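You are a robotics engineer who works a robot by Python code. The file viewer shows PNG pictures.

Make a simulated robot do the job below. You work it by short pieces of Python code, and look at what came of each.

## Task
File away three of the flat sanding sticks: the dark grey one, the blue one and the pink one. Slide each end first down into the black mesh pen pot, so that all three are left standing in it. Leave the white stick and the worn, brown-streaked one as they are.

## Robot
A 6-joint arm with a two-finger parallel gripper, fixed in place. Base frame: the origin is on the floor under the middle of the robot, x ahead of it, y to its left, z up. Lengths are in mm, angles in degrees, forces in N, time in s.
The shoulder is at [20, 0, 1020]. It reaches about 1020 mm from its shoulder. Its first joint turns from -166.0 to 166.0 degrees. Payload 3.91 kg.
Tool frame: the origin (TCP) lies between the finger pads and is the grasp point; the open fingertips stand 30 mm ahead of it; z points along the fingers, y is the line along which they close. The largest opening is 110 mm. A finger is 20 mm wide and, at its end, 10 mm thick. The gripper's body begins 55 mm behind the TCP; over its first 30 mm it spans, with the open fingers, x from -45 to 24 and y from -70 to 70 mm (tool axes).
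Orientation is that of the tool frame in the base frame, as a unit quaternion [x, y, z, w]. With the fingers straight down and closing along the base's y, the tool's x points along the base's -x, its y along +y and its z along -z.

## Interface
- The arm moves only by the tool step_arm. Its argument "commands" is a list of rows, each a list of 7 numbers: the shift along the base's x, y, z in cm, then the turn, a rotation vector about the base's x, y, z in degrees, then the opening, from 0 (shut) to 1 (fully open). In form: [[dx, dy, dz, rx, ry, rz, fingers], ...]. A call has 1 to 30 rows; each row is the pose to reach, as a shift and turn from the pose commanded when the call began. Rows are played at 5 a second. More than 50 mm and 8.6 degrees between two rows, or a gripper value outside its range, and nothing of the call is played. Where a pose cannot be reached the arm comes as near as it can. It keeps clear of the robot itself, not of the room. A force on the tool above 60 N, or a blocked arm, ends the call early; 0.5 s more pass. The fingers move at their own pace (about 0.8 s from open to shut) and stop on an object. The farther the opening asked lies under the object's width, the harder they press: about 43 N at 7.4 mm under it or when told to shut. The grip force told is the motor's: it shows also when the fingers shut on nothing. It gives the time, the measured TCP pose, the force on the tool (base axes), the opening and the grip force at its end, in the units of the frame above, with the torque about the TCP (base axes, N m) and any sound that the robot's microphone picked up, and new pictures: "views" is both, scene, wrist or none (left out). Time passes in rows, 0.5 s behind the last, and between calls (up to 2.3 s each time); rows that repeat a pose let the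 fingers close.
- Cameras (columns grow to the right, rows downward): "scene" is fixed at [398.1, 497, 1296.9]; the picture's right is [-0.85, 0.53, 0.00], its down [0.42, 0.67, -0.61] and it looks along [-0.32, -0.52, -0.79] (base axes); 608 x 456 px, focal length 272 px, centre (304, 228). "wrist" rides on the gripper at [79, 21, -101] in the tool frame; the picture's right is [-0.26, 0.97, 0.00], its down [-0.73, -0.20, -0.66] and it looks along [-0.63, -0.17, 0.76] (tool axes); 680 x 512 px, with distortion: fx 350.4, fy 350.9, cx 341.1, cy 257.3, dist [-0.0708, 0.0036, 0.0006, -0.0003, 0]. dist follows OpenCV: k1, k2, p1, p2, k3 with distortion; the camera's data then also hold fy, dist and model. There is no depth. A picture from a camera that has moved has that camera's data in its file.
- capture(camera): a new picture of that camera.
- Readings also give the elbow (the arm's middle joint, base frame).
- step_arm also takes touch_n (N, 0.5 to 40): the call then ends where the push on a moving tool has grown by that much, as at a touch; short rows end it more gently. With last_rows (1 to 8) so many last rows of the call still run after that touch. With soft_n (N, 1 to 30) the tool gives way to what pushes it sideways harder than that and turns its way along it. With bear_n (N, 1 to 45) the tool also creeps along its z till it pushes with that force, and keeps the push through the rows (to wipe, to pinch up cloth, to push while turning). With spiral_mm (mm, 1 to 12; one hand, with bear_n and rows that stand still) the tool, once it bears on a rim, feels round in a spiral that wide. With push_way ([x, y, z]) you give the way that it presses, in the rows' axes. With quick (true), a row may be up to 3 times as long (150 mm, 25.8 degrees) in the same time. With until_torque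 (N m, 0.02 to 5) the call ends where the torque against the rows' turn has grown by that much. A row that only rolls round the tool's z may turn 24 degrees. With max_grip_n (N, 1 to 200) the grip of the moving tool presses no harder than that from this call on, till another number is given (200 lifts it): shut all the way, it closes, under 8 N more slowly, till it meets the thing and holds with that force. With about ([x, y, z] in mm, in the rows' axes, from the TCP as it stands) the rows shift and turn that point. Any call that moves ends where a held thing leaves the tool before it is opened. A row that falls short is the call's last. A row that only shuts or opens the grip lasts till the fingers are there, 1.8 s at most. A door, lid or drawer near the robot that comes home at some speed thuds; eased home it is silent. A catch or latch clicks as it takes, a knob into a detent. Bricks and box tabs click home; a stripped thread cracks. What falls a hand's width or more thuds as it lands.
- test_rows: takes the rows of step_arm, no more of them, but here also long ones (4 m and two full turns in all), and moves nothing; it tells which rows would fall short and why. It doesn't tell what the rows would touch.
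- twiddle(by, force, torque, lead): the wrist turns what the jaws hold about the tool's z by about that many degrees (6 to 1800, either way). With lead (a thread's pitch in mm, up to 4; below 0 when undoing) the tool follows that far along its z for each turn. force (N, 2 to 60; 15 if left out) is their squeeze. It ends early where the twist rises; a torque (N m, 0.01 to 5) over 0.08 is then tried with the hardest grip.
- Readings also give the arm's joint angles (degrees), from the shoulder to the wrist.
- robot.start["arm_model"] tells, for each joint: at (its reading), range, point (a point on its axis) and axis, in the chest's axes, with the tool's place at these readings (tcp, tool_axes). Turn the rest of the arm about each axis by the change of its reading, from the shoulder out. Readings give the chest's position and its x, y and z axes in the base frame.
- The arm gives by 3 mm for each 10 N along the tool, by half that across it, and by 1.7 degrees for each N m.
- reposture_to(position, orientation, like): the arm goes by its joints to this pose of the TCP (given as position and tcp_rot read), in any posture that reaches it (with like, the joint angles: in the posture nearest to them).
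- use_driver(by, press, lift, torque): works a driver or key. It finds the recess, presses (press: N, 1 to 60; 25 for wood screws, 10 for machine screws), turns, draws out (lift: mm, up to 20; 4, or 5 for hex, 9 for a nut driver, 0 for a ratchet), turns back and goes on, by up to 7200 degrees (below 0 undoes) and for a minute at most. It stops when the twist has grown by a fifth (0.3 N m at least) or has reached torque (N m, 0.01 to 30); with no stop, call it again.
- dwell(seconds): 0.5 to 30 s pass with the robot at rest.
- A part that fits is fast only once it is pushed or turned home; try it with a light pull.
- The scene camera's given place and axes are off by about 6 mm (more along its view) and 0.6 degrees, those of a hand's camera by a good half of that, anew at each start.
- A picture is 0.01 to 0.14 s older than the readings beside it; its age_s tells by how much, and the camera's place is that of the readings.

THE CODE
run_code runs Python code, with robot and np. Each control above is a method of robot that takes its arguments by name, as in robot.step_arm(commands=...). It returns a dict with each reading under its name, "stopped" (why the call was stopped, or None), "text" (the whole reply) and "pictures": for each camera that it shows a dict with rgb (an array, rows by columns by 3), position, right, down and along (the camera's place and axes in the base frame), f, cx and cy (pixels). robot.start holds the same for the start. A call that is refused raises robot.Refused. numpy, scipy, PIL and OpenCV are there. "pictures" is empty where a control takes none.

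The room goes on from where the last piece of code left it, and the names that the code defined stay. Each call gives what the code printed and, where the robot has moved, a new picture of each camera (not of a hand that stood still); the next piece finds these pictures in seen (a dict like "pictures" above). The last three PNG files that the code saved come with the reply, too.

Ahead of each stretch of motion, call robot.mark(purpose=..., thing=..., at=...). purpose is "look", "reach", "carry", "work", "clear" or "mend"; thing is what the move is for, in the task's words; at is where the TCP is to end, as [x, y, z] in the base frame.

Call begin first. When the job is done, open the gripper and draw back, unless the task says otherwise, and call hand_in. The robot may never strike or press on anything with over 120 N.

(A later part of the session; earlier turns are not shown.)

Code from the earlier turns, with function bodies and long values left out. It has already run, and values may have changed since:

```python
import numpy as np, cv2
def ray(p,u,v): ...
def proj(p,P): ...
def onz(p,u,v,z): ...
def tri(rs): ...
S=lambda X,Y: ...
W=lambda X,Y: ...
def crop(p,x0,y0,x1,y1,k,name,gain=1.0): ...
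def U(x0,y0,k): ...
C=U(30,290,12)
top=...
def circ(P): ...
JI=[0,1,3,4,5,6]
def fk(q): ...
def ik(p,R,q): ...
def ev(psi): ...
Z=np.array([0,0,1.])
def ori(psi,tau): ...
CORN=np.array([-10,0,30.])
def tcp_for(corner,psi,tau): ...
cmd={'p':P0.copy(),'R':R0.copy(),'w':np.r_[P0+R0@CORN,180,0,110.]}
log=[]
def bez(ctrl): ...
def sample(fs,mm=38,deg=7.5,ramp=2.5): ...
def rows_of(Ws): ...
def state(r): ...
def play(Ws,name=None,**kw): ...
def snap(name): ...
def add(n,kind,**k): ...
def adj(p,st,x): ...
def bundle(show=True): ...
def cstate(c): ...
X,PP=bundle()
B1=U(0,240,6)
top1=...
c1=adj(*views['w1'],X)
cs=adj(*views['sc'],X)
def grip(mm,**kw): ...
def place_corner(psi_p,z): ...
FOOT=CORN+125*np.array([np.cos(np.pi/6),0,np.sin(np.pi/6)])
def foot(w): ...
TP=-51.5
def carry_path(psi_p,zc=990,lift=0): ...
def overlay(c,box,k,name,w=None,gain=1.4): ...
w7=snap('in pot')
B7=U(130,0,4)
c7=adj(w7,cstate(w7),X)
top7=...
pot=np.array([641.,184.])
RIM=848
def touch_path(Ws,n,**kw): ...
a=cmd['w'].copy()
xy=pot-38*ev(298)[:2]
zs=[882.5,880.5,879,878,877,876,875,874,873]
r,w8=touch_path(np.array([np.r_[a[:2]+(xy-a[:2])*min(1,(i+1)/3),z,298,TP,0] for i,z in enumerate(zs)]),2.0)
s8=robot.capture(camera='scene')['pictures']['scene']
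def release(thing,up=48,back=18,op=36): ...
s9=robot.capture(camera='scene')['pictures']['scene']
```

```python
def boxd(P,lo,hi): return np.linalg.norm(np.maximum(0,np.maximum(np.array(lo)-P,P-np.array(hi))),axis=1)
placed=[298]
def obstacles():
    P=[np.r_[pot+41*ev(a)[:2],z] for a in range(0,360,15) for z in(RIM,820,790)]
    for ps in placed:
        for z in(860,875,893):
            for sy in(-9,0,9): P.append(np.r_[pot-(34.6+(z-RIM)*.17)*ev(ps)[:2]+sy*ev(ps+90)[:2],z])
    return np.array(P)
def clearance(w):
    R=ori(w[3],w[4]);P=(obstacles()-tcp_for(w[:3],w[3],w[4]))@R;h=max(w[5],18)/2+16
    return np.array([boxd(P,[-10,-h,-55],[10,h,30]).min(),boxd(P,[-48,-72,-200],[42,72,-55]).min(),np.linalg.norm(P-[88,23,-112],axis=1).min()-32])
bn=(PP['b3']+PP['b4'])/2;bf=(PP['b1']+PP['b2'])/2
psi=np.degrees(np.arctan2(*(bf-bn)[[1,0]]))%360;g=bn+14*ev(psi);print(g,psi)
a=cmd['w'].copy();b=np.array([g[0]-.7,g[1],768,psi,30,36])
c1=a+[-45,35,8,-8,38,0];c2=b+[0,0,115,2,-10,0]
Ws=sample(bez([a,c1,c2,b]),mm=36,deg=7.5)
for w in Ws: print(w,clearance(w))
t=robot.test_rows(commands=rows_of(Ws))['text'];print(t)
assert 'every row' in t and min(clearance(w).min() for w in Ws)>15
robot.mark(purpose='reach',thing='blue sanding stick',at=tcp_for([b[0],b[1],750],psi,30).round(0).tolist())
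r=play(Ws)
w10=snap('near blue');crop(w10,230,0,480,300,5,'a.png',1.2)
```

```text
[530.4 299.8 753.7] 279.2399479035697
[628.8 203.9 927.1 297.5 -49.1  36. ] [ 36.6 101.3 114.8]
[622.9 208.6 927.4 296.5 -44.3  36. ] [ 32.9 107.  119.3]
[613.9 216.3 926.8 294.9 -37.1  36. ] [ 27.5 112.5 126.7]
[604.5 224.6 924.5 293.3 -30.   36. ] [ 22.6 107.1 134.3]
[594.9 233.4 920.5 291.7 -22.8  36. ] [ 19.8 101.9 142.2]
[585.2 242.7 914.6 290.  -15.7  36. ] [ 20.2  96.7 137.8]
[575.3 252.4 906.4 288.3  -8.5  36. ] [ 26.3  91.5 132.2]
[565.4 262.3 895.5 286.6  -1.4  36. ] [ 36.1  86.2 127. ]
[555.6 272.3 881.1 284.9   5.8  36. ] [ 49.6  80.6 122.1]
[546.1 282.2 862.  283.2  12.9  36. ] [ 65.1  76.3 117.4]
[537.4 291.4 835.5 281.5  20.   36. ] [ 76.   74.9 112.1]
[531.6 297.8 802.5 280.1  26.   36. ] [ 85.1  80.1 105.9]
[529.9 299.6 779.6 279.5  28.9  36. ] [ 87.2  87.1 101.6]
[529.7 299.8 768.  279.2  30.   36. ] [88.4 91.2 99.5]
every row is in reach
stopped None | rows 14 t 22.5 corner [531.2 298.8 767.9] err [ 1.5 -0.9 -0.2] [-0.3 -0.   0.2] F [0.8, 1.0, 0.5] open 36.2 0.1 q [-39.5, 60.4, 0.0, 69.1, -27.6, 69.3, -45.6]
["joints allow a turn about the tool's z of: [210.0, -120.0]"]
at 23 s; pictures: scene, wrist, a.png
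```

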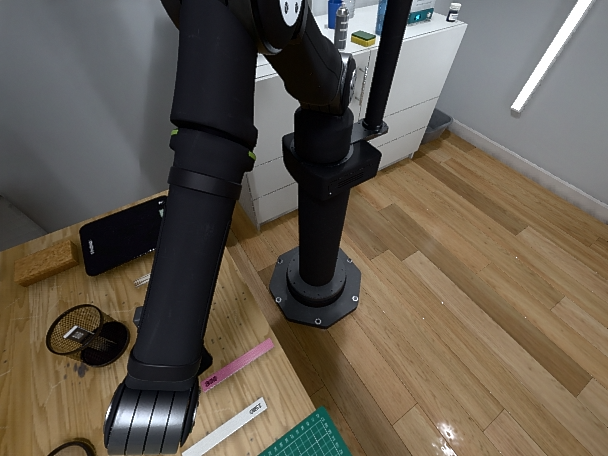

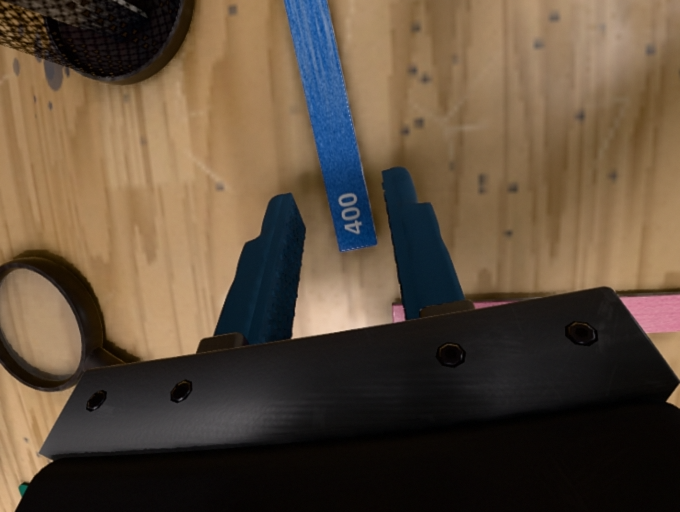

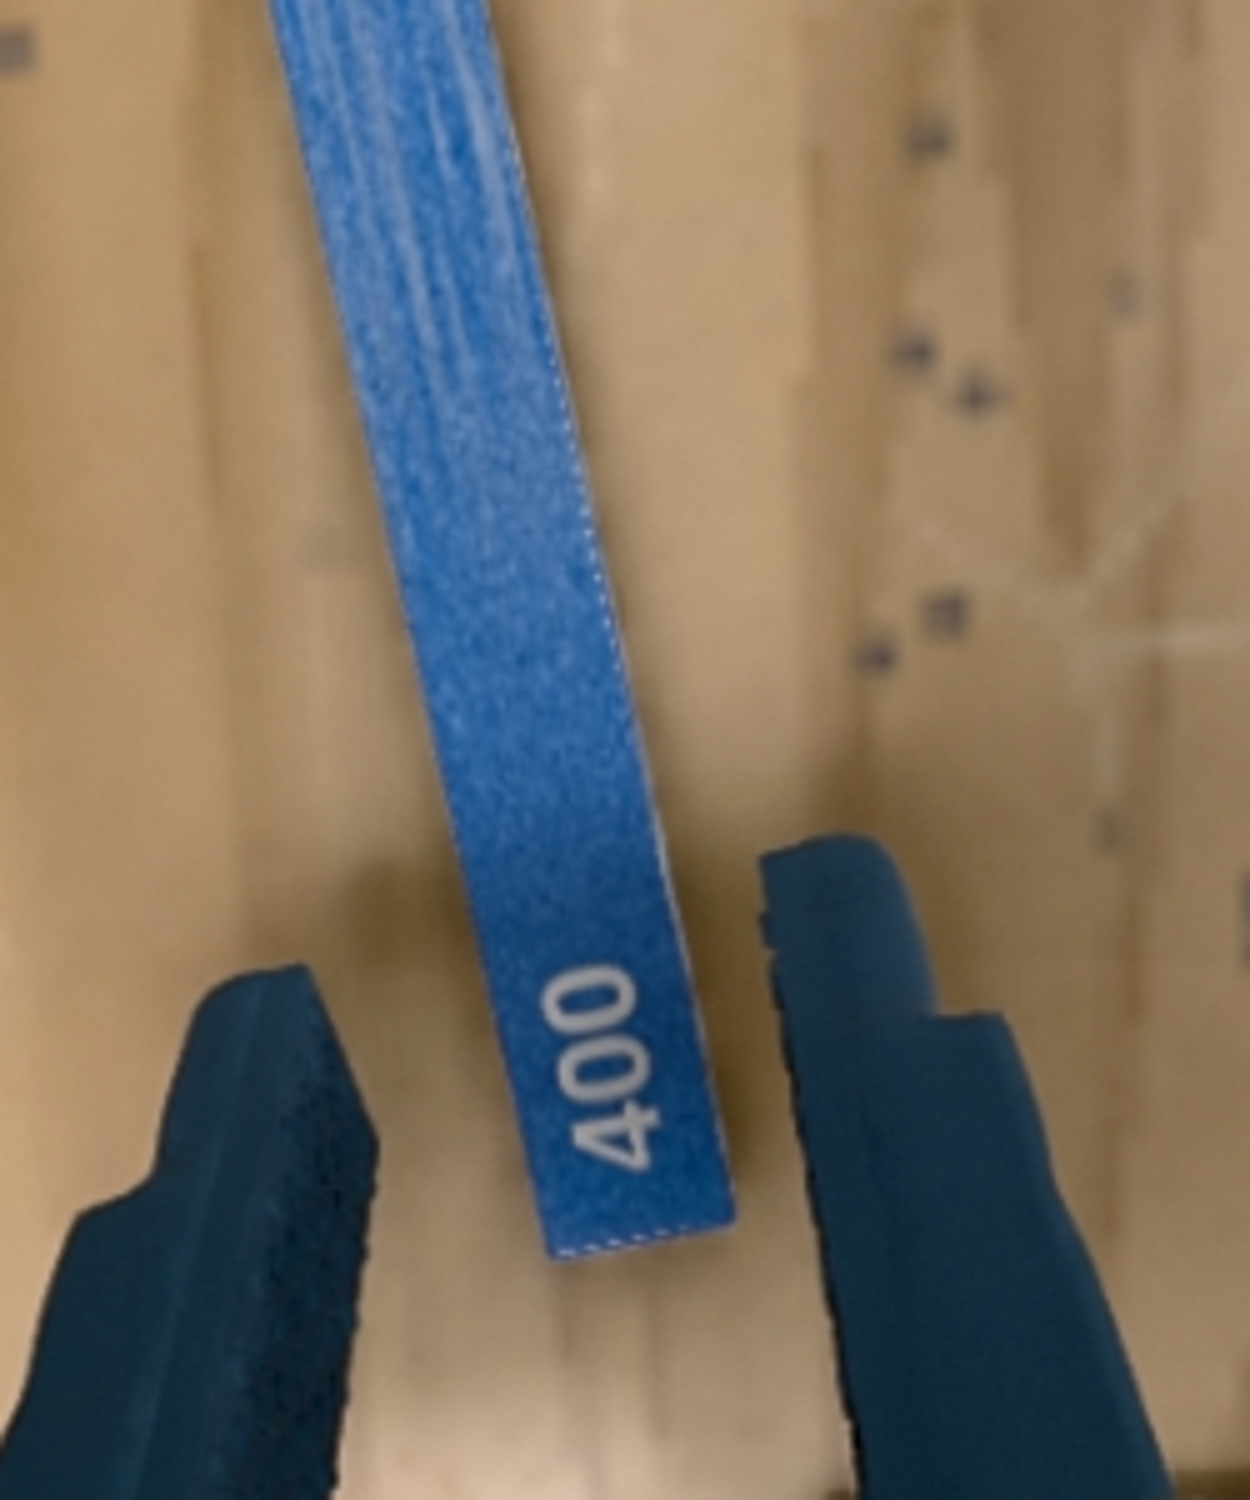

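```python
def descend(dx,dy):
    w=cmd['w'].copy();zs=[763.5,759,755.5,753,751.5,750.5,749.7,748.9,748.1,747.3,746.5]
    return touch_path(np.array([[w[0]+dx*min(1,(i+1)/3),w[1]+dy*min(1,(i+1)/3),z,w[3],30,30] for i,z in enumerate(zs)]),2.5)
r,c=descend(.8,1.2)
if r['stopped'] and cmd['w'][2]<751.5:
    r=grip(0,max_grip_n=15)
w11=snap('blue gripped');crop(w11,230,0,480,300,4,'a.png',1.3)
```

```text
stopped stopped in row 9: the force on the tool changed by as much as was asked; the commanded pose now lies on the row's line, as far along as the tool got | rows 11 t 24.8 corner [531.4 300.4 750.4] err [0. 0. 0.] [0. 0. 0.] F [0.5, 0.2, 0.3] open 30.2 0.0 q [-39.6, 62.2, 0.0, 68.5, -27.8, 68.2, -44.9]
["joints allow a turn about the tool's z of: [210.0, -120.0]", "stopped in row 9: the force on the tool changed by as much as was asked; the commanded pose now lies on the row's line, as far along as the tool got"]
corner by cam [533.4 302.4 749.8]
stopped None | rows 1 t 26.5 corner [531.4 300.4 750.4] err [ 0.9 -0.5  0.2] [-0.3 -0.   0.2] F [0.3, 0.3, 0.4] open 18.5 12.2 q [-39.6, 62.2, 0.0, 68.5, -27.8, 68.2, -44.9]
['mean force: [-0.05, 0.04, -0.08]', "joints allow a turn about the tool's z of: [210.0, -120.0]"]
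at 27 s; pictures: scene, wrist, a.png
```

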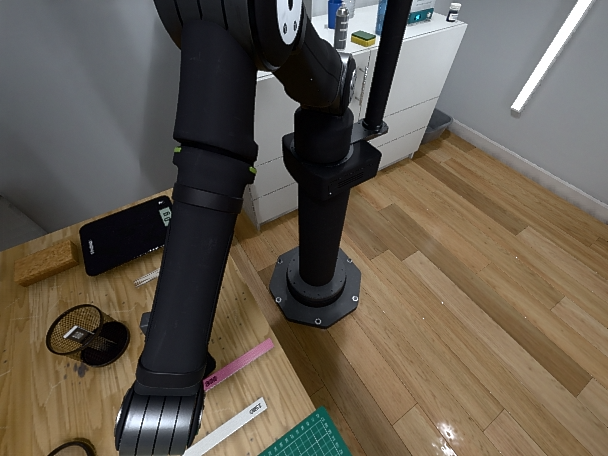

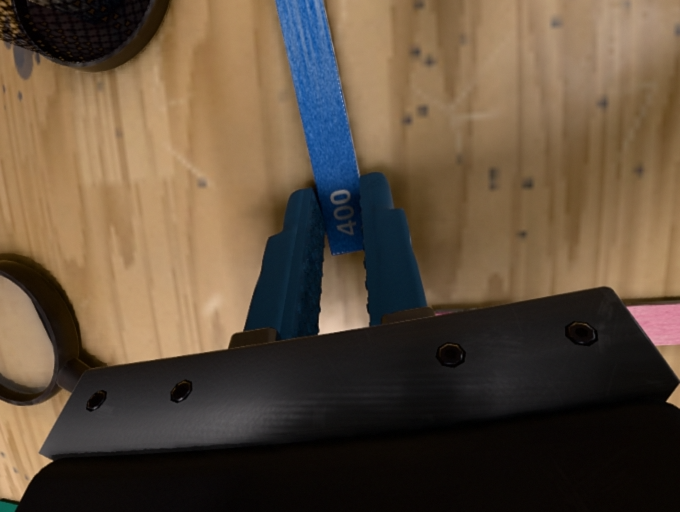

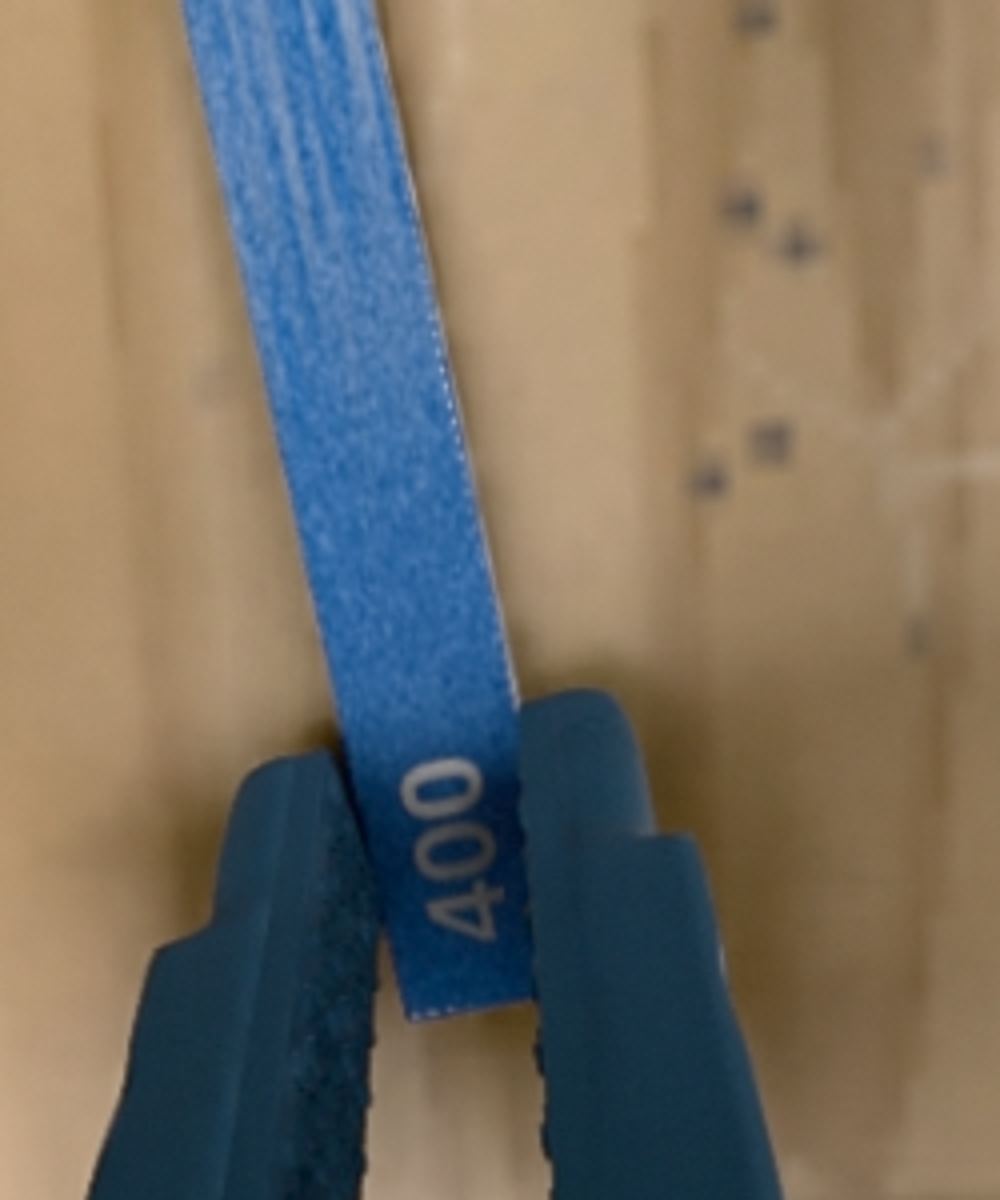

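```python
def stick_clear(w):
    R=ori(w[3],w[4]);P=(obstacles()-tcp_for(w[:3],w[3],w[4]))@R-CORN
    d=(FOOT-CORN)/125;n=np.array([d[2],0,-d[0]])
    return boxd(np.c_[P@d,P[:,1],P@n],[-14,-9,0],[125,9,4]).min()
def carry2(psi_p,off,zc=992,hi=35):
    a=cmd['w'].copy();b=np.r_[pot-33*ev(psi_p)[:2],zc,psi_p,TP,0]
    c1=a+[0,0,150,0,0,0];c1[3:5]+=.08*(b-a)[3:5]
    c2=a+.55*(b-a);c2[:2]+=off;c2[2]=zc+hi;c2[3:5]=a[3:5]+.6*(b-a)[3:5]
    Ws=sample(bez([a,c1,c2,b]),mm=36,deg=7,ramp=3)
    q=np.array(log[-1]['joint angles'])[JI]
    for w in Ws:
        q,_=ik(tcp_for(w[:3],w[3],w[4]),ori(w[3],w[4]),q)
        print(w[:5],'foot',foot(w),'clear',round(stick_clear(w)),clearance(w),q[3:])
    return Ws
Ws=carry2(222,[-10,-35])
print(robot.test_rows(commands=rows_of(Ws))['text'])
for op in(18,27,36): print(op,clearance(np.r_[pot-38*ev(222)[:2],878.6,222,TP,op]))
```

```text
[530.6 300.9 760.3 278.9  29.5] foot [549.9 177.4 759.2] clear 49 [94.2 90.3 95.9] [-27.1  68.4 -45.2]
[531.4 299.8 780.5 278.   28.2] foot [548.7 176.1 776.5] clear 44 [ 90.3  83.7 100.3] [-25.7  69.2 -46.1]
[534.  296.5 810.5 276.   25.4] foot [547.  172.5 800.4] clear 46 [ 85.2  73.4 109.4] [-22.9  70.  -47.6]
[539.3 290.  844.6 272.9  20.9] foot [545.5 166.8 824.9] clear 47 [ 75.9  72.4 123.5] [-18.7  70.4 -49.3]
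[546.7 281.5 876.7 269.   15.4] foot [544.6 160.5 845.1] clear 46 [ 62.2  84.6 140.5] [-13.6  70.1 -50.9]
[555.  272.6 902.9 265.    9.7] foot [544.7 155.8 859.5] clear 49 [ 50.4 101.7 156.6] [ -8.5  69.2 -52.2]
[563.7 263.8 924.6 260.9   4. ] foot [546.  152.9 869.7] clear 49 [ 49.  118.4 170.9] [ -3.5  67.7 -53.2]
[572.8 255.3 942.7 256.9  -1.8] foot [548.7 151.7 876.9] clear 48 [ 54.8 133.8 182.8] [  1.5  65.6 -54.1]
[582.1 247.1 957.9 252.9  -7.5] foot [553.  152.3 881.9] clear 49 [ 63.8 146.8 192.2] [  6.6  62.8 -55. ]
[591.8 239.4 970.5 248.9 -13.2] foot [559.  154.4 885. ] clear 51 [ 73.3 157.5 198.6] [ 11.8  59.5 -56. ]
[601.8 232.2 980.7 244.9 -18.9] foot [567.  157.8 886.5] clear 50 [ 81.8 165.1 201.8] [ 17.2  55.5 -57.5]
[612.1 225.6 988.6 240.9 -24.6] foot [576.9 162.3 886.7] clear 44 [ 88.  169.  201.6] [ 23.1  51.  -59.4]
[622.7 219.7 994.1 236.9 -30.3] foot [588.9 167.8 885.5] clear 39 [ 91.5 168.6 197.7] [ 29.7  45.9 -62.3]
[633.7 214.6 997.2 232.9 -36. ] foot [603.  174.1 883. ] clear 34 [ 92.6 164.1 190.1] [ 37.5  40.5 -66.7]
[645.  210.5 997.7 228.9 -41.7] foot [619.2 180.9 879.1] clear 26 [ 91.5 155.4 178.3] [ 47.5  34.9 -73.3]
[655.1 207.8 996.  225.4 -46.6] foot [634.8 187.2 874.4] clear 25 [ 88.9 144.5 164.8] [ 58.8  30.3 -81.9]
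[662.  206.5 993.6 223.1 -49.9] foot [646.  191.5 870.6] clear 26 [ 86.1 135.2 154. ] [ 68.5  27.5 -89.7]
[665.5 206.1 992.  222.  -51.5] foot [651.8 193.7 868.4] clear 26 [ 84.5 130.  148.1] [ 74.1  26.4 -94.4]
every row is in reach
18 [10.8 47.2 72.1]
27 [ 6.3 47.2 72.1]
36 [ 1.8 47.2 72.1]
at 27 s; pictures: scene, wrist
```

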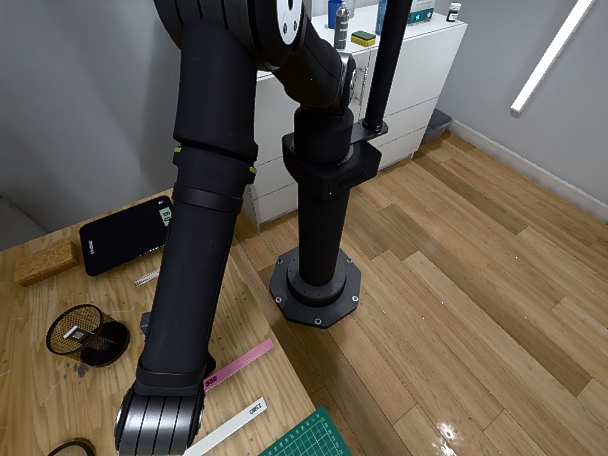

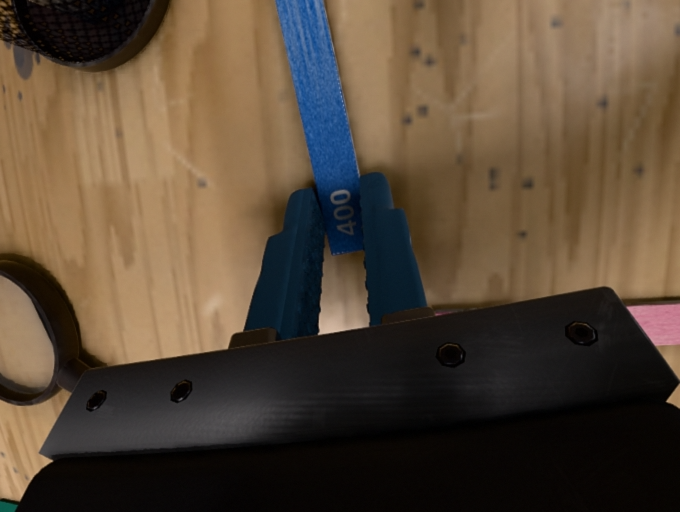

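```python
robot.mark(purpose='carry',thing='blue sanding stick',at=tcp_for(place_corner(222,878.5),222,TP).round(0).tolist())
r=play(Ws)
w12=snap('blue over pot');s12=robot.capture(camera='scene')['pictures']['scene']
overlay(adj(s12,None,X),(0,250,160,390),8,'a.png',cmd['w'])
```

```text
stopped None | rows 18 t 30.6 corner [666.8 205.  991.5] err [ 1.3 -1.  -0.3] [-0.1  0.2 -0.1] F [0.5, 0.0, 0.6] open 18.5 12.9 q [-8.8, 33.0, 0.0, 92.5, 73.1, 26.5, -93.5]
["joints allow a turn about the tool's z of: [260.0, -80.0]"]
at 31 s; pictures: scene, wrist, a.png
```

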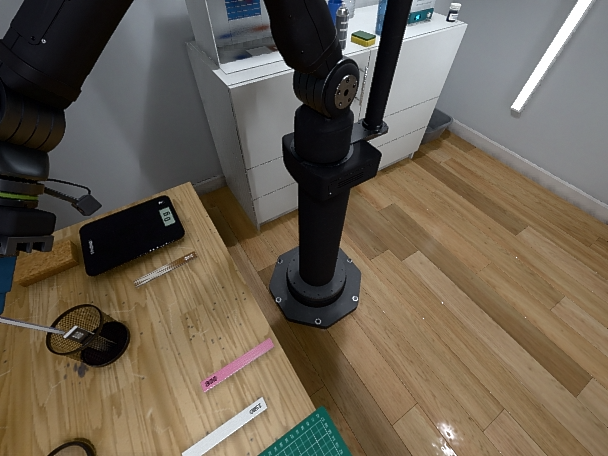

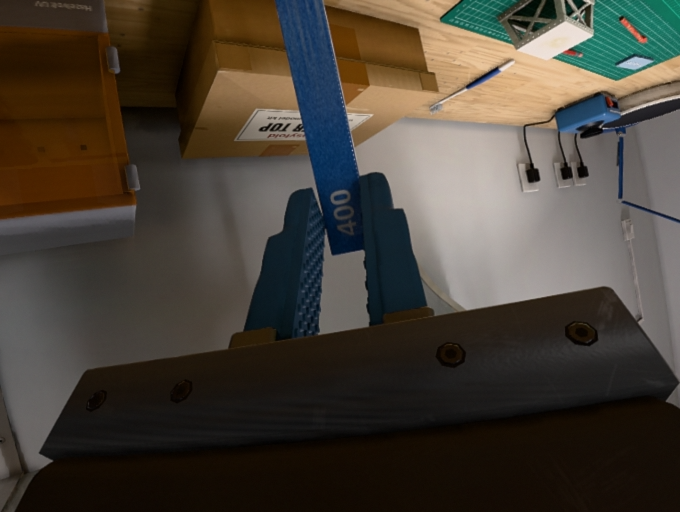

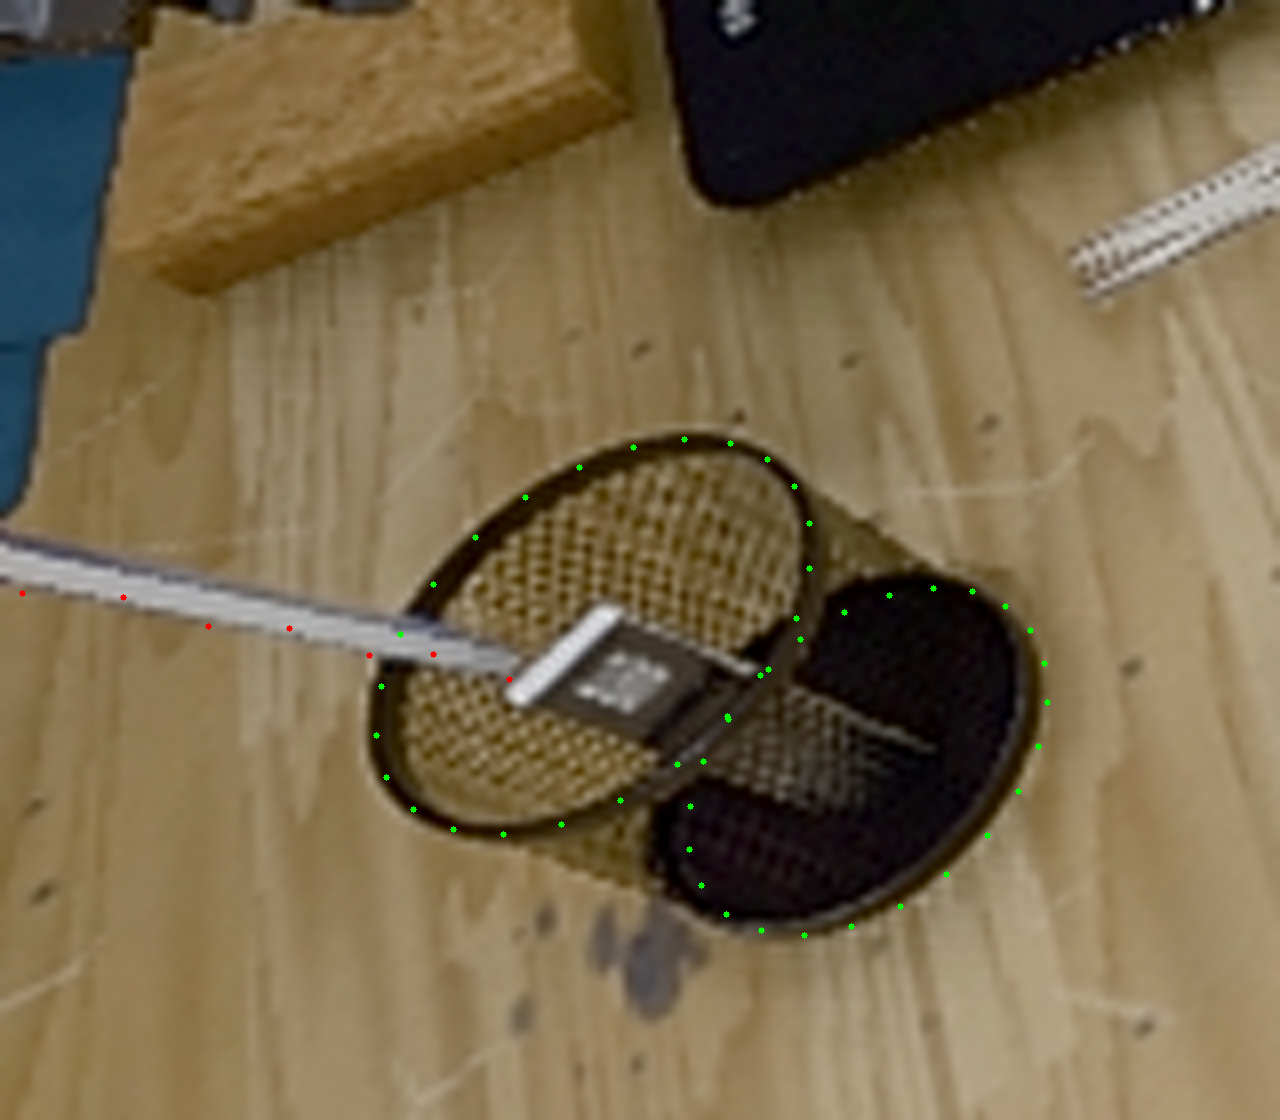

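```python
def insert(ps,rc=38.5):
    a=cmd['w'].copy();b=np.r_[pot-rc*ev(ps)[:2],883,ps,TP,0]
    r=play(sample(bez([a,b]),mm=20))
    if r['stopped'] or abs(r['ft_force'][2])>2.5: return r,snap('odd')
    return touch_path(np.array([np.r_[b[:2],z,ps,TP,0] for z in[881,879.5,878.5,877.5,876.5,875.5,874.5,873.5]]),2.0)
r,w13=insert(222)
s13=robot.capture(camera='scene')['pictures']['scene']
overlay(adj(s13,None,X),(10,270,150,390),9,'a.png',cmd['w'])
overlay(adj(w13,cstate(w13),X),(130,0,510,300),4,'b.png',cmd['w'],1.8)
```

```text
stopped None | rows 8 t 32.4 corner [671.9 209.5 884.4] err [ 2.4 -0.3  1.6] [-0.1  0.3  0.1] F [-0.3, -0.2, -0.2] open 18.5 12.5 q [-9.2, 44.4, 0.0, 93.8, 99.2, 25.4, -122.2]
["joints allow a turn about the tool's z of: [290.0, -50.0]"]
stopped stopped in row 5: the force on the tool changed by as much as was asked; the commanded pose now lies on the row's line, as far along as the tool got | rows 8 t 34.0 corner [670.3 210.1 878.9] err [0. 0. 0.] [0. 0. 0.] F [-0.1, 0.3, 0.7] open 18.5 12.8 q [-9.2, 44.9, 0.0, 93.8, 100.4, 25.5, -123.5]
["joints allow a turn about the tool's z of: [290.0, -50.0]", "stopped in row 5: the force on the tool changed by as much as was asked; the commanded pose now lies on the row's line, as far along as the tool got"]
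corner by cam [671.4 209.6 878.2]
at 34 s; pictures: scene, wrist, a.png, b.png
```

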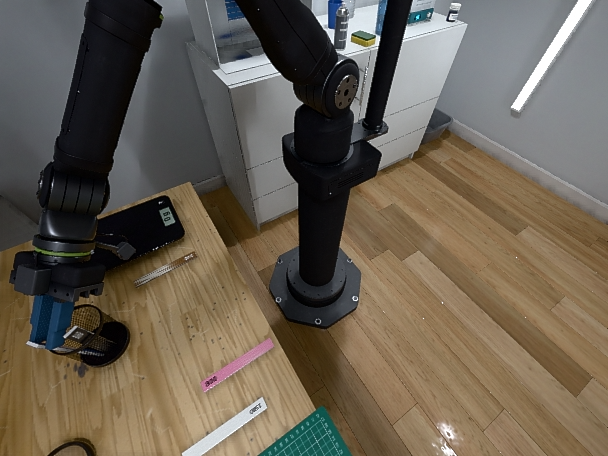

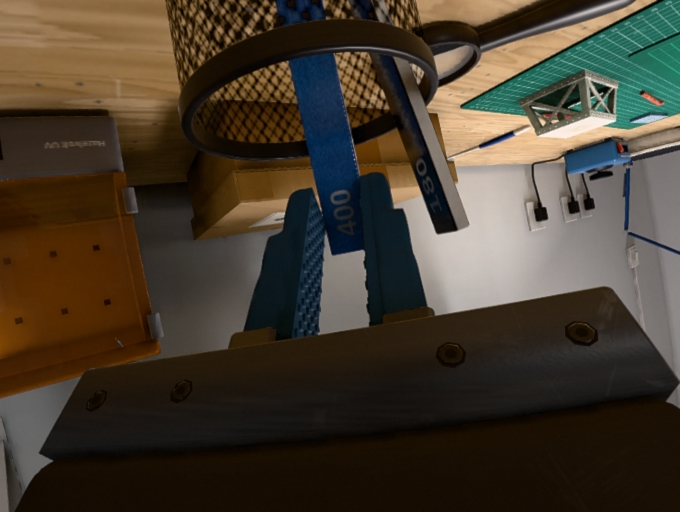

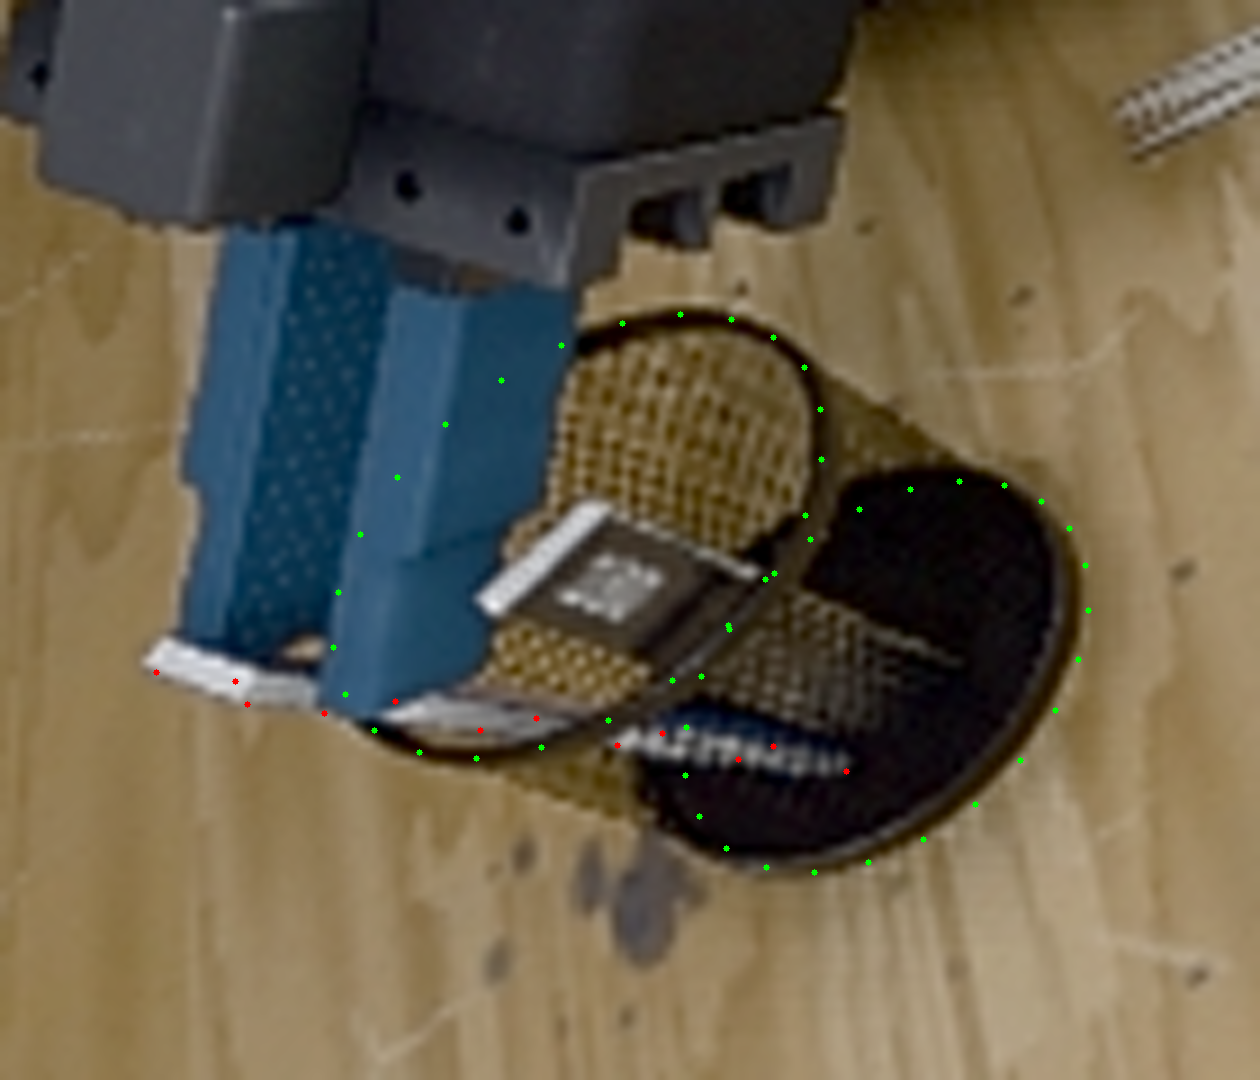

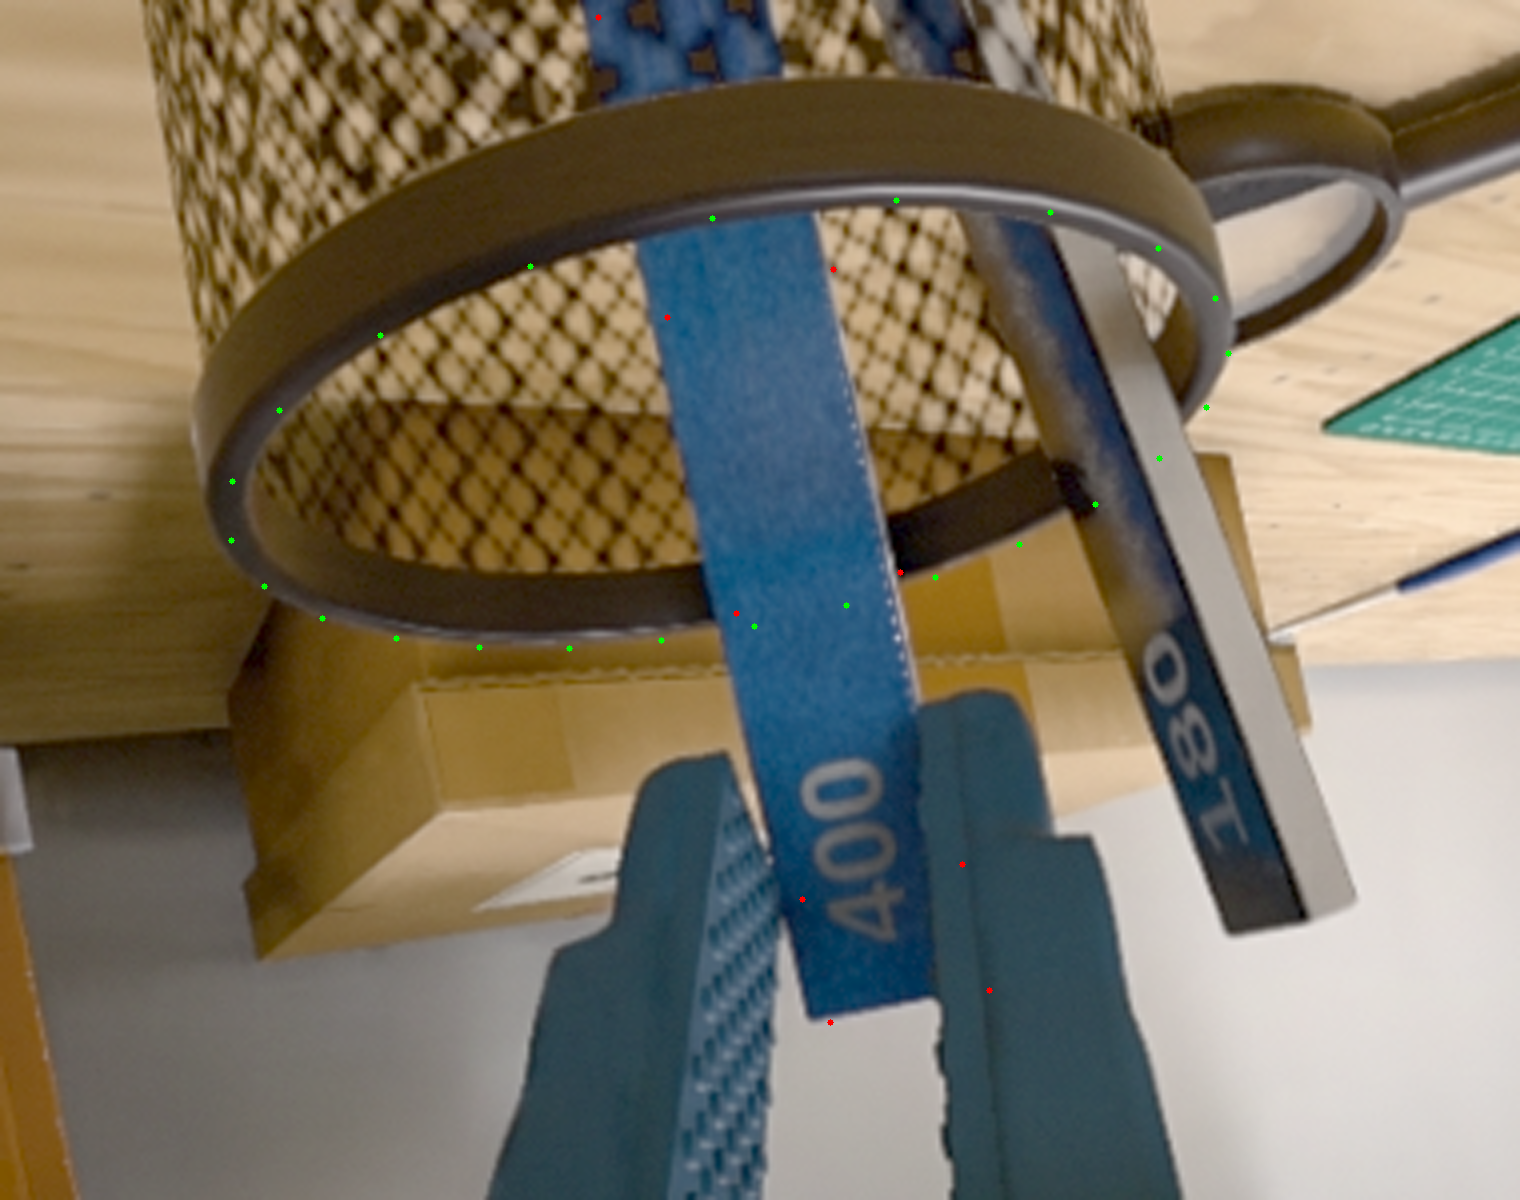

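```python
r=release('blue sanding stick',op=27,up=52)
placed.append(222)
pn=(PP['p3']+PP['p4'])/2;pf=(PP['p1']+PP['p2'])/2
psi=np.degrees(np.arctan2(*(pf-pn)[[1,0]]))%360;g=pn+14*ev(psi);print(g,psi)
c10=adj(w10,cstate(w10),X);print('pink corner from the blue view',onz(c10,392.5,305.5,753.8),PP['p4'])
a=cmd['w'].copy();b=np.array([g[0],g[1]+.7,768,psi,30,36])
c1=a+[-45,35,22,-4,36,0];c2=b+[0,0,135,5,-10,0]
Ws=sample(bez([a,c1,c2,b]),mm=36,deg=7,ramp=3.5)
q=np.array(log[-1]['joint angles'])[JI]
for w in Ws:
    q,_=ik(tcp_for(w[:3],w[3],w[4]),ori(w[3],w[4]),q);print(w,clearance(w),q)
print(robot.test_rows(commands=rows_of(Ws))['text'])
```

```text
stopped None | rows 5 t 35.8 corner [657.5 196.9 930.4] err [ 1.3 -0.8  0. ] [-0.1  0.3  0.1] F [-0.3, 1.2, -0.1] open 27.4 0.0 q [-8.1, 38.0, 0.0, 96.0, 89.8, 25.9, -112.6]
["joints allow a turn about the tool's z of: [280.0, -60.0]"]
[499.3 351.8 753.9] 180.36627677145566
pink corner from the blue view [512.5 342.7 753.8] [513.9 342.8 753.8]
[654.1 199.4 931.5 221.8 -49.8  27. ] [ 25.   95.6 119.1] [  -8.7   37.4   96.    85.8   24.7 -108.3]
[649.4 203.2 933.2 221.2 -46.4  27.1] [ 26.2  99.6 127.7] [ -9.9  36.3  95.3  74.4  23.  -95.9]
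[641.9 209.7 934.8 220.2 -41.4  27.2] [ 28.7 105.1 140. ] [-11.9  35.2  94.   55.6  22.3 -75.5]
[630.9 219.6 935.6 218.2 -34.8  27.6] [ 31.2 111.2 147.4] [-14.8  34.3  92.   32.8  24.8 -50. ]
[619.1 230.6 934.6 215.9 -28.3  28.1] [ 32.5 115.6 155.7] [-17.7  34.2  89.6  17.1  30.2 -31. ]
[606.7 242.4 931.9 213.2 -22.   28.7] [ 33.  117.9 164.4] [-20.5  34.8  86.9   7.8  37.  -18. ]
[593.9 255.  927.5 210.1 -15.8  29.4] [ 34.6 117.6 173.5] [-23.1  36.1  83.9   2.7  44.3  -8.7]
[580.8 268.1 921.3 206.9  -9.8  30.2] [ 41.  113.9 182.3] [-25.4  38.   80.6   0.3  51.6  -1.6]
[567.4 281.6 913.  203.3  -3.9  31.1] [ 52.6 106.2 190.4] [-27.4  40.4  77.2  -0.3  58.5   4.2]
[554.1 295.2 902.5 199.7   1.9  32. ] [ 68.8  95.2 197.1] [-29.   43.2  73.9   0.3  64.8   9.1]
[540.9 308.8 889.1 195.8   7.6  32.9] [ 87.2  82.8 201.9] [-30.2  46.4  70.6   2.   70.5  13.5]
[528.1 322.2 872.2 191.9  13.3  33.8] [103.5  71.6 203.8] [-31.   49.9  67.5   4.5  75.3  17.5]
[515.9 334.9 850.1 187.9  18.9  34.7] [114.9  65.5 202. ] [-31.5  53.8  64.6   7.6  79.1  21. ]
[505.4 346.  819.9 184.   24.3  35.5] [120.5  67.1 194.7] [-31.6  58.4  61.8  11.1  81.8  23.9]
[500.8 350.9 794.2 181.7  27.6  35.9] [126.4  63.1 186.3] [-31.4  62.   60.   13.4  82.8  25. ]
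[499.4 352.3 776.8 180.7  29.3  36. ] [127.   58.9 180.1] [-31.1  64.2  58.8  14.4  83.1  25.3]
[499.3 352.5 768.  180.4  30.   36. ] [126.7  56.9 176.9] [-31.   65.4  58.2  14.9  83.1  25.3]
every row is in reach
at 36 s; pictures: scene, wrist
```

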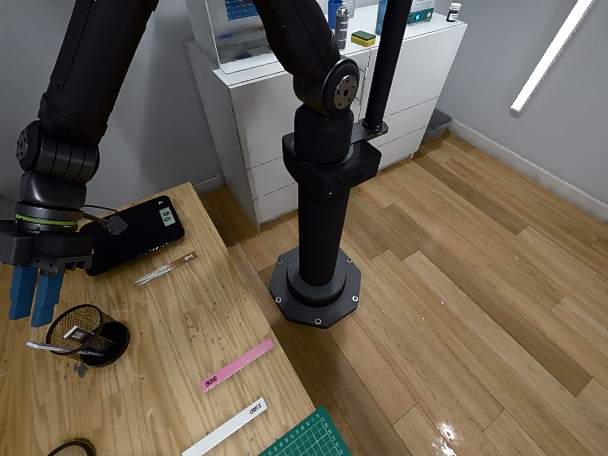

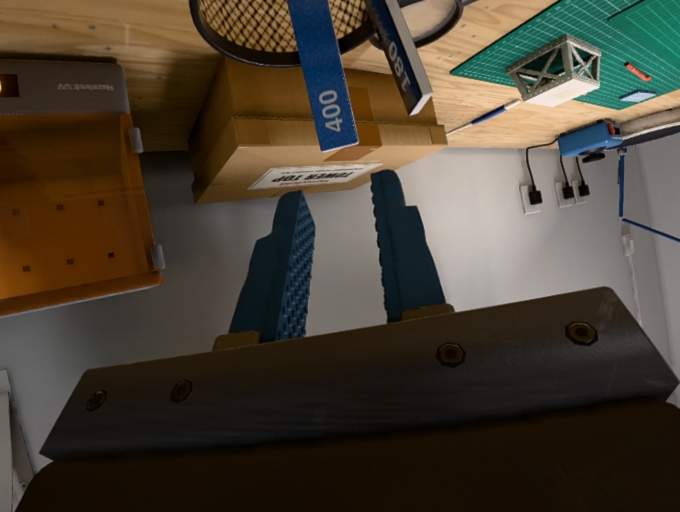

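```python
b[0]-=.7;b[1]-=.3
Ws=sample(bez([a,c1,c2,b]),mm=36,deg=7.3,ramp=5.5)
robot.mark(purpose='reach',thing='pink sanding stick',at=tcp_for([b[0],b[1],750],psi,30).round(0).tolist())
r=play(Ws)
w14=snap('near pink');crop(w14,230,0,480,300,5,'a.png',1.2)
```

```text
stopped None | rows 19 t 39.9 corner [500.6 352.3 770.3] err [2.1 0.1 2.3] [-0.2  0.1 -0.1] F [0.0, -0.4, 0.7] open 34.3 0.1 q [-31.0, 65.5, 0.0, 57.7, 14.7, 83.6, 25.5]
["joints allow a turn about the tool's z of: [140.0, -190.0]"]
at 40 s; pictures: scene, wrist, a.png
```

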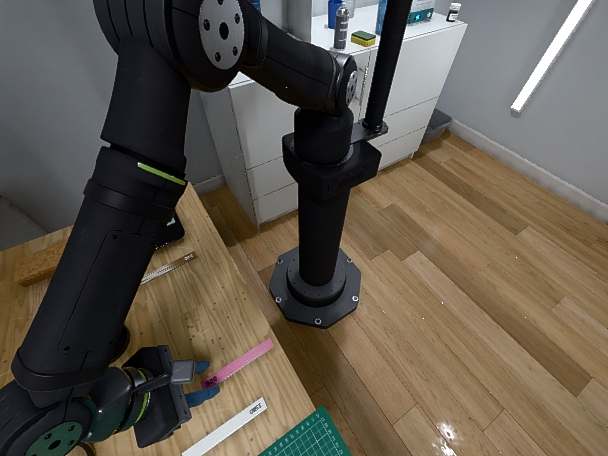

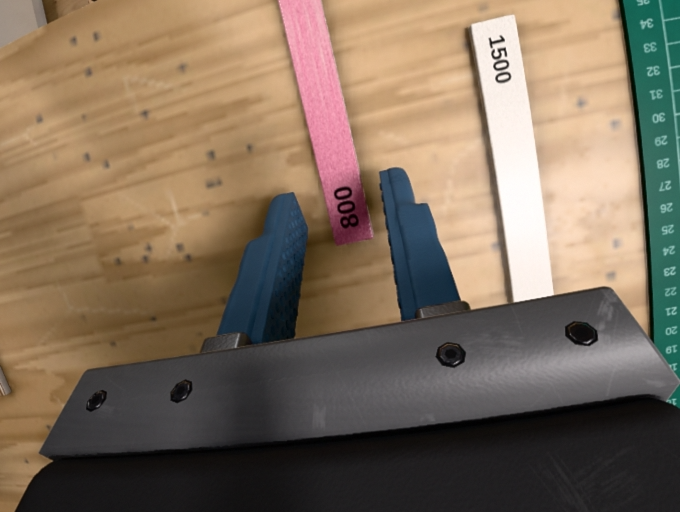

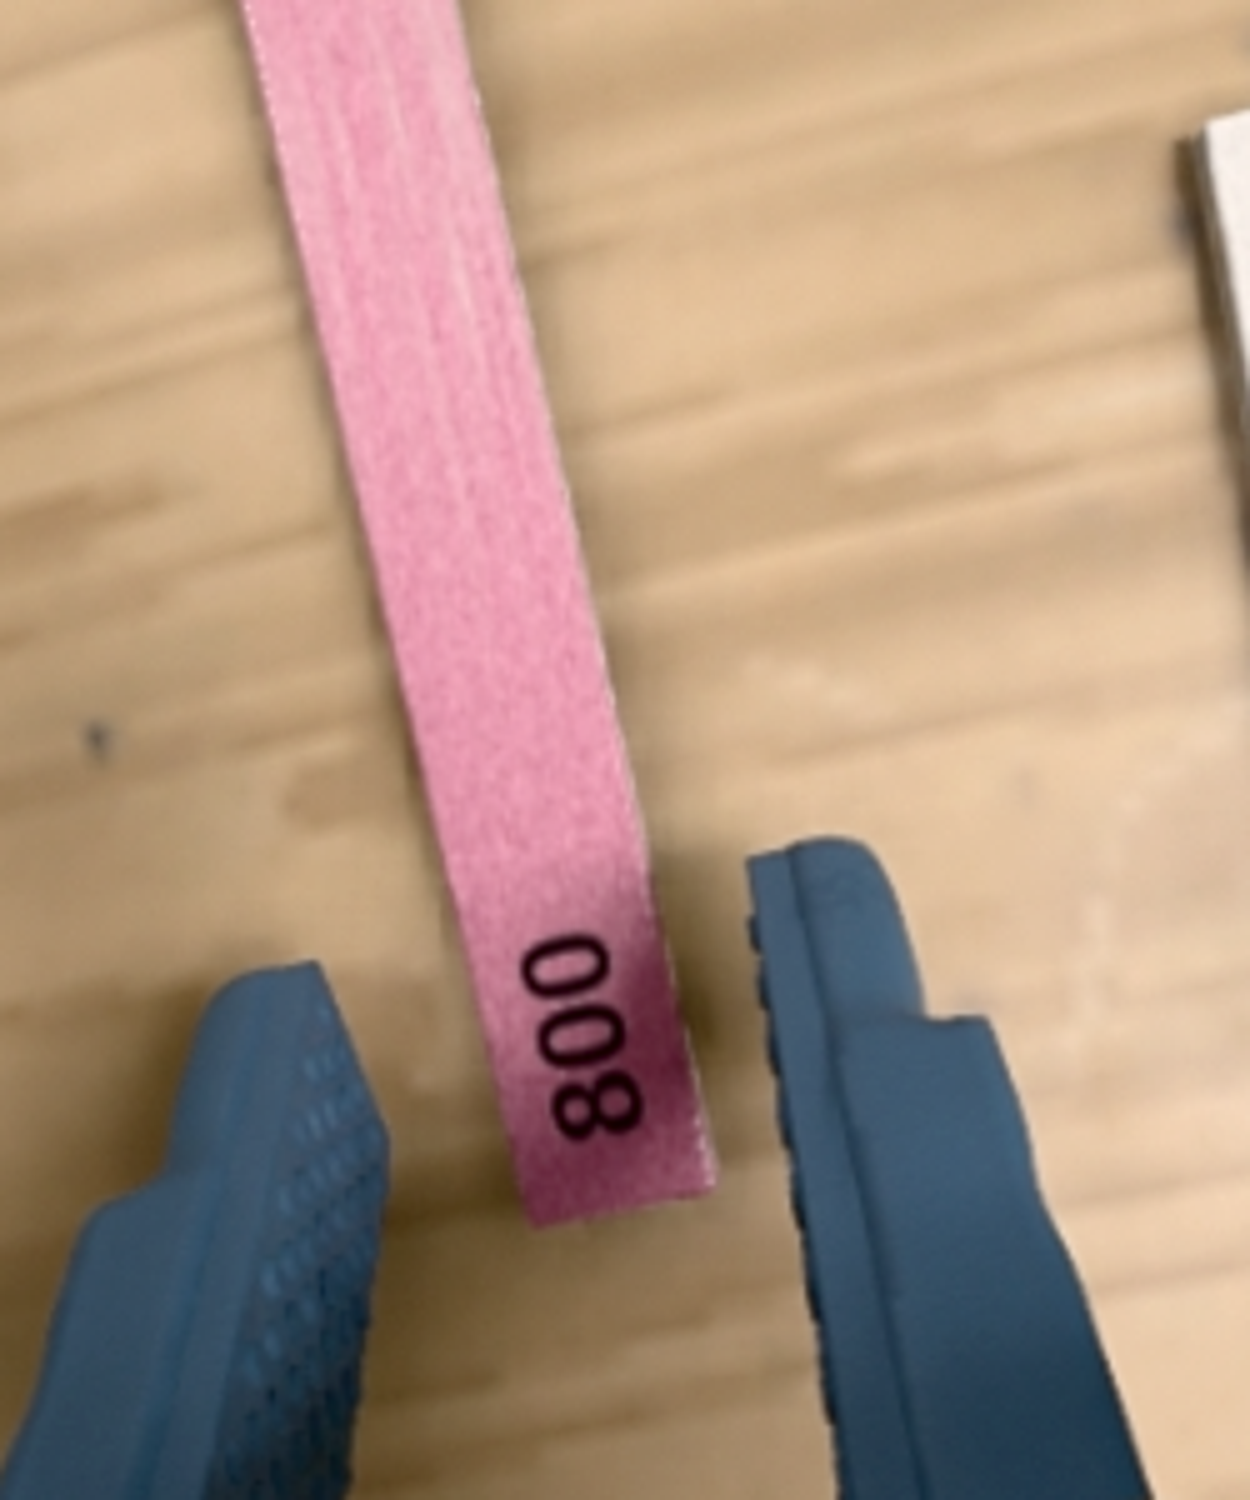

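```python
A5=U(230,0,5)
def rel(c,pts,ps):
    ca=adj(c,cstate(c),X);p,R=cstate(c);P=np.array([onz(ca,*A5(*q),753.8) for q in pts])
    n=P[:2].mean(0);f=P[2:].mean(0);d=n-(p+R@CORN);y=R[:,1]
    return np.array([d@ev(ps),d@ev(ps+90)]),np.degrees(np.arcsin((f-n)@y/np.linalg.norm(f-n)))
rb=rel(w10,[(549,1259),(736,1222),(268,0),(487,0)],279.24);rp=rel(w14,[(531,1229),(716,1190),(241,0),(459,0)],psi)
print(rb,rp)
ideal=rb[0]-np.array([np.array([.8,1.2,0])@ev(279.24),np.array([.8,1.2,0])@ev(279.24+90)])
d=(rp[0]-ideal);d=d[0]*ev(psi)+d[1]*ev(psi+90);print('correction',d)
assert np.linalg.norm(d)<6
r,c=descend(d[0],d[1])
if r['stopped'] and cmd['w'][2]<752:
    r=grip(0,max_grip_n=15)
w15=snap('pink gripped');crop(w15,230,0,480,300,4,'a.png',1.3)
```

```text
(array([-14.8,  -0.5]), np.float64(0.4968774455246111)) (array([-11.6,   0.9]), np.float64(-0.1403189895227171))
correction [-2.1 -2.4  0. ]
stopped stopped in row 9: the force on the tool changed by as much as was asked; the commanded pose now lies on the row's line, as far along as the tool got | rows 11 t 42.3 corner [497.1 350.4 751.1] err [0. 0. 0.] [0. 0. 0.] F [0.1, -0.1, 0.5] open 31.0 0.1 q [-30.9, 66.7, 0.0, 58.4, 14.8, 81.7, 25.0]
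["joints allow a turn about the tool's z of: [140.0, -190.0]", "stopped in row 9: the force on the tool changed by as much as was asked; the commanded pose now lies on the row's line, as far along as the tool got"]
corner by cam [498.2 350.3 749.5]
stopped None | rows 1 t 43.8 corner [497.1 350.5 751.1] err [0.6 0.7 0.8] [-0.2  0.1 -0.1] F [-0.1, 0.0, -0.2] open 18.2 12.3 q [-30.9, 66.7, 0.0, 58.4, 14.8, 81.7, 25.0]
['mean force: [0.21, 0.05, -0.05]', "joints allow a turn about the tool's z of: [140.0, -190.0]"]
at 44 s; pictures: scene, wrist, a.png
```

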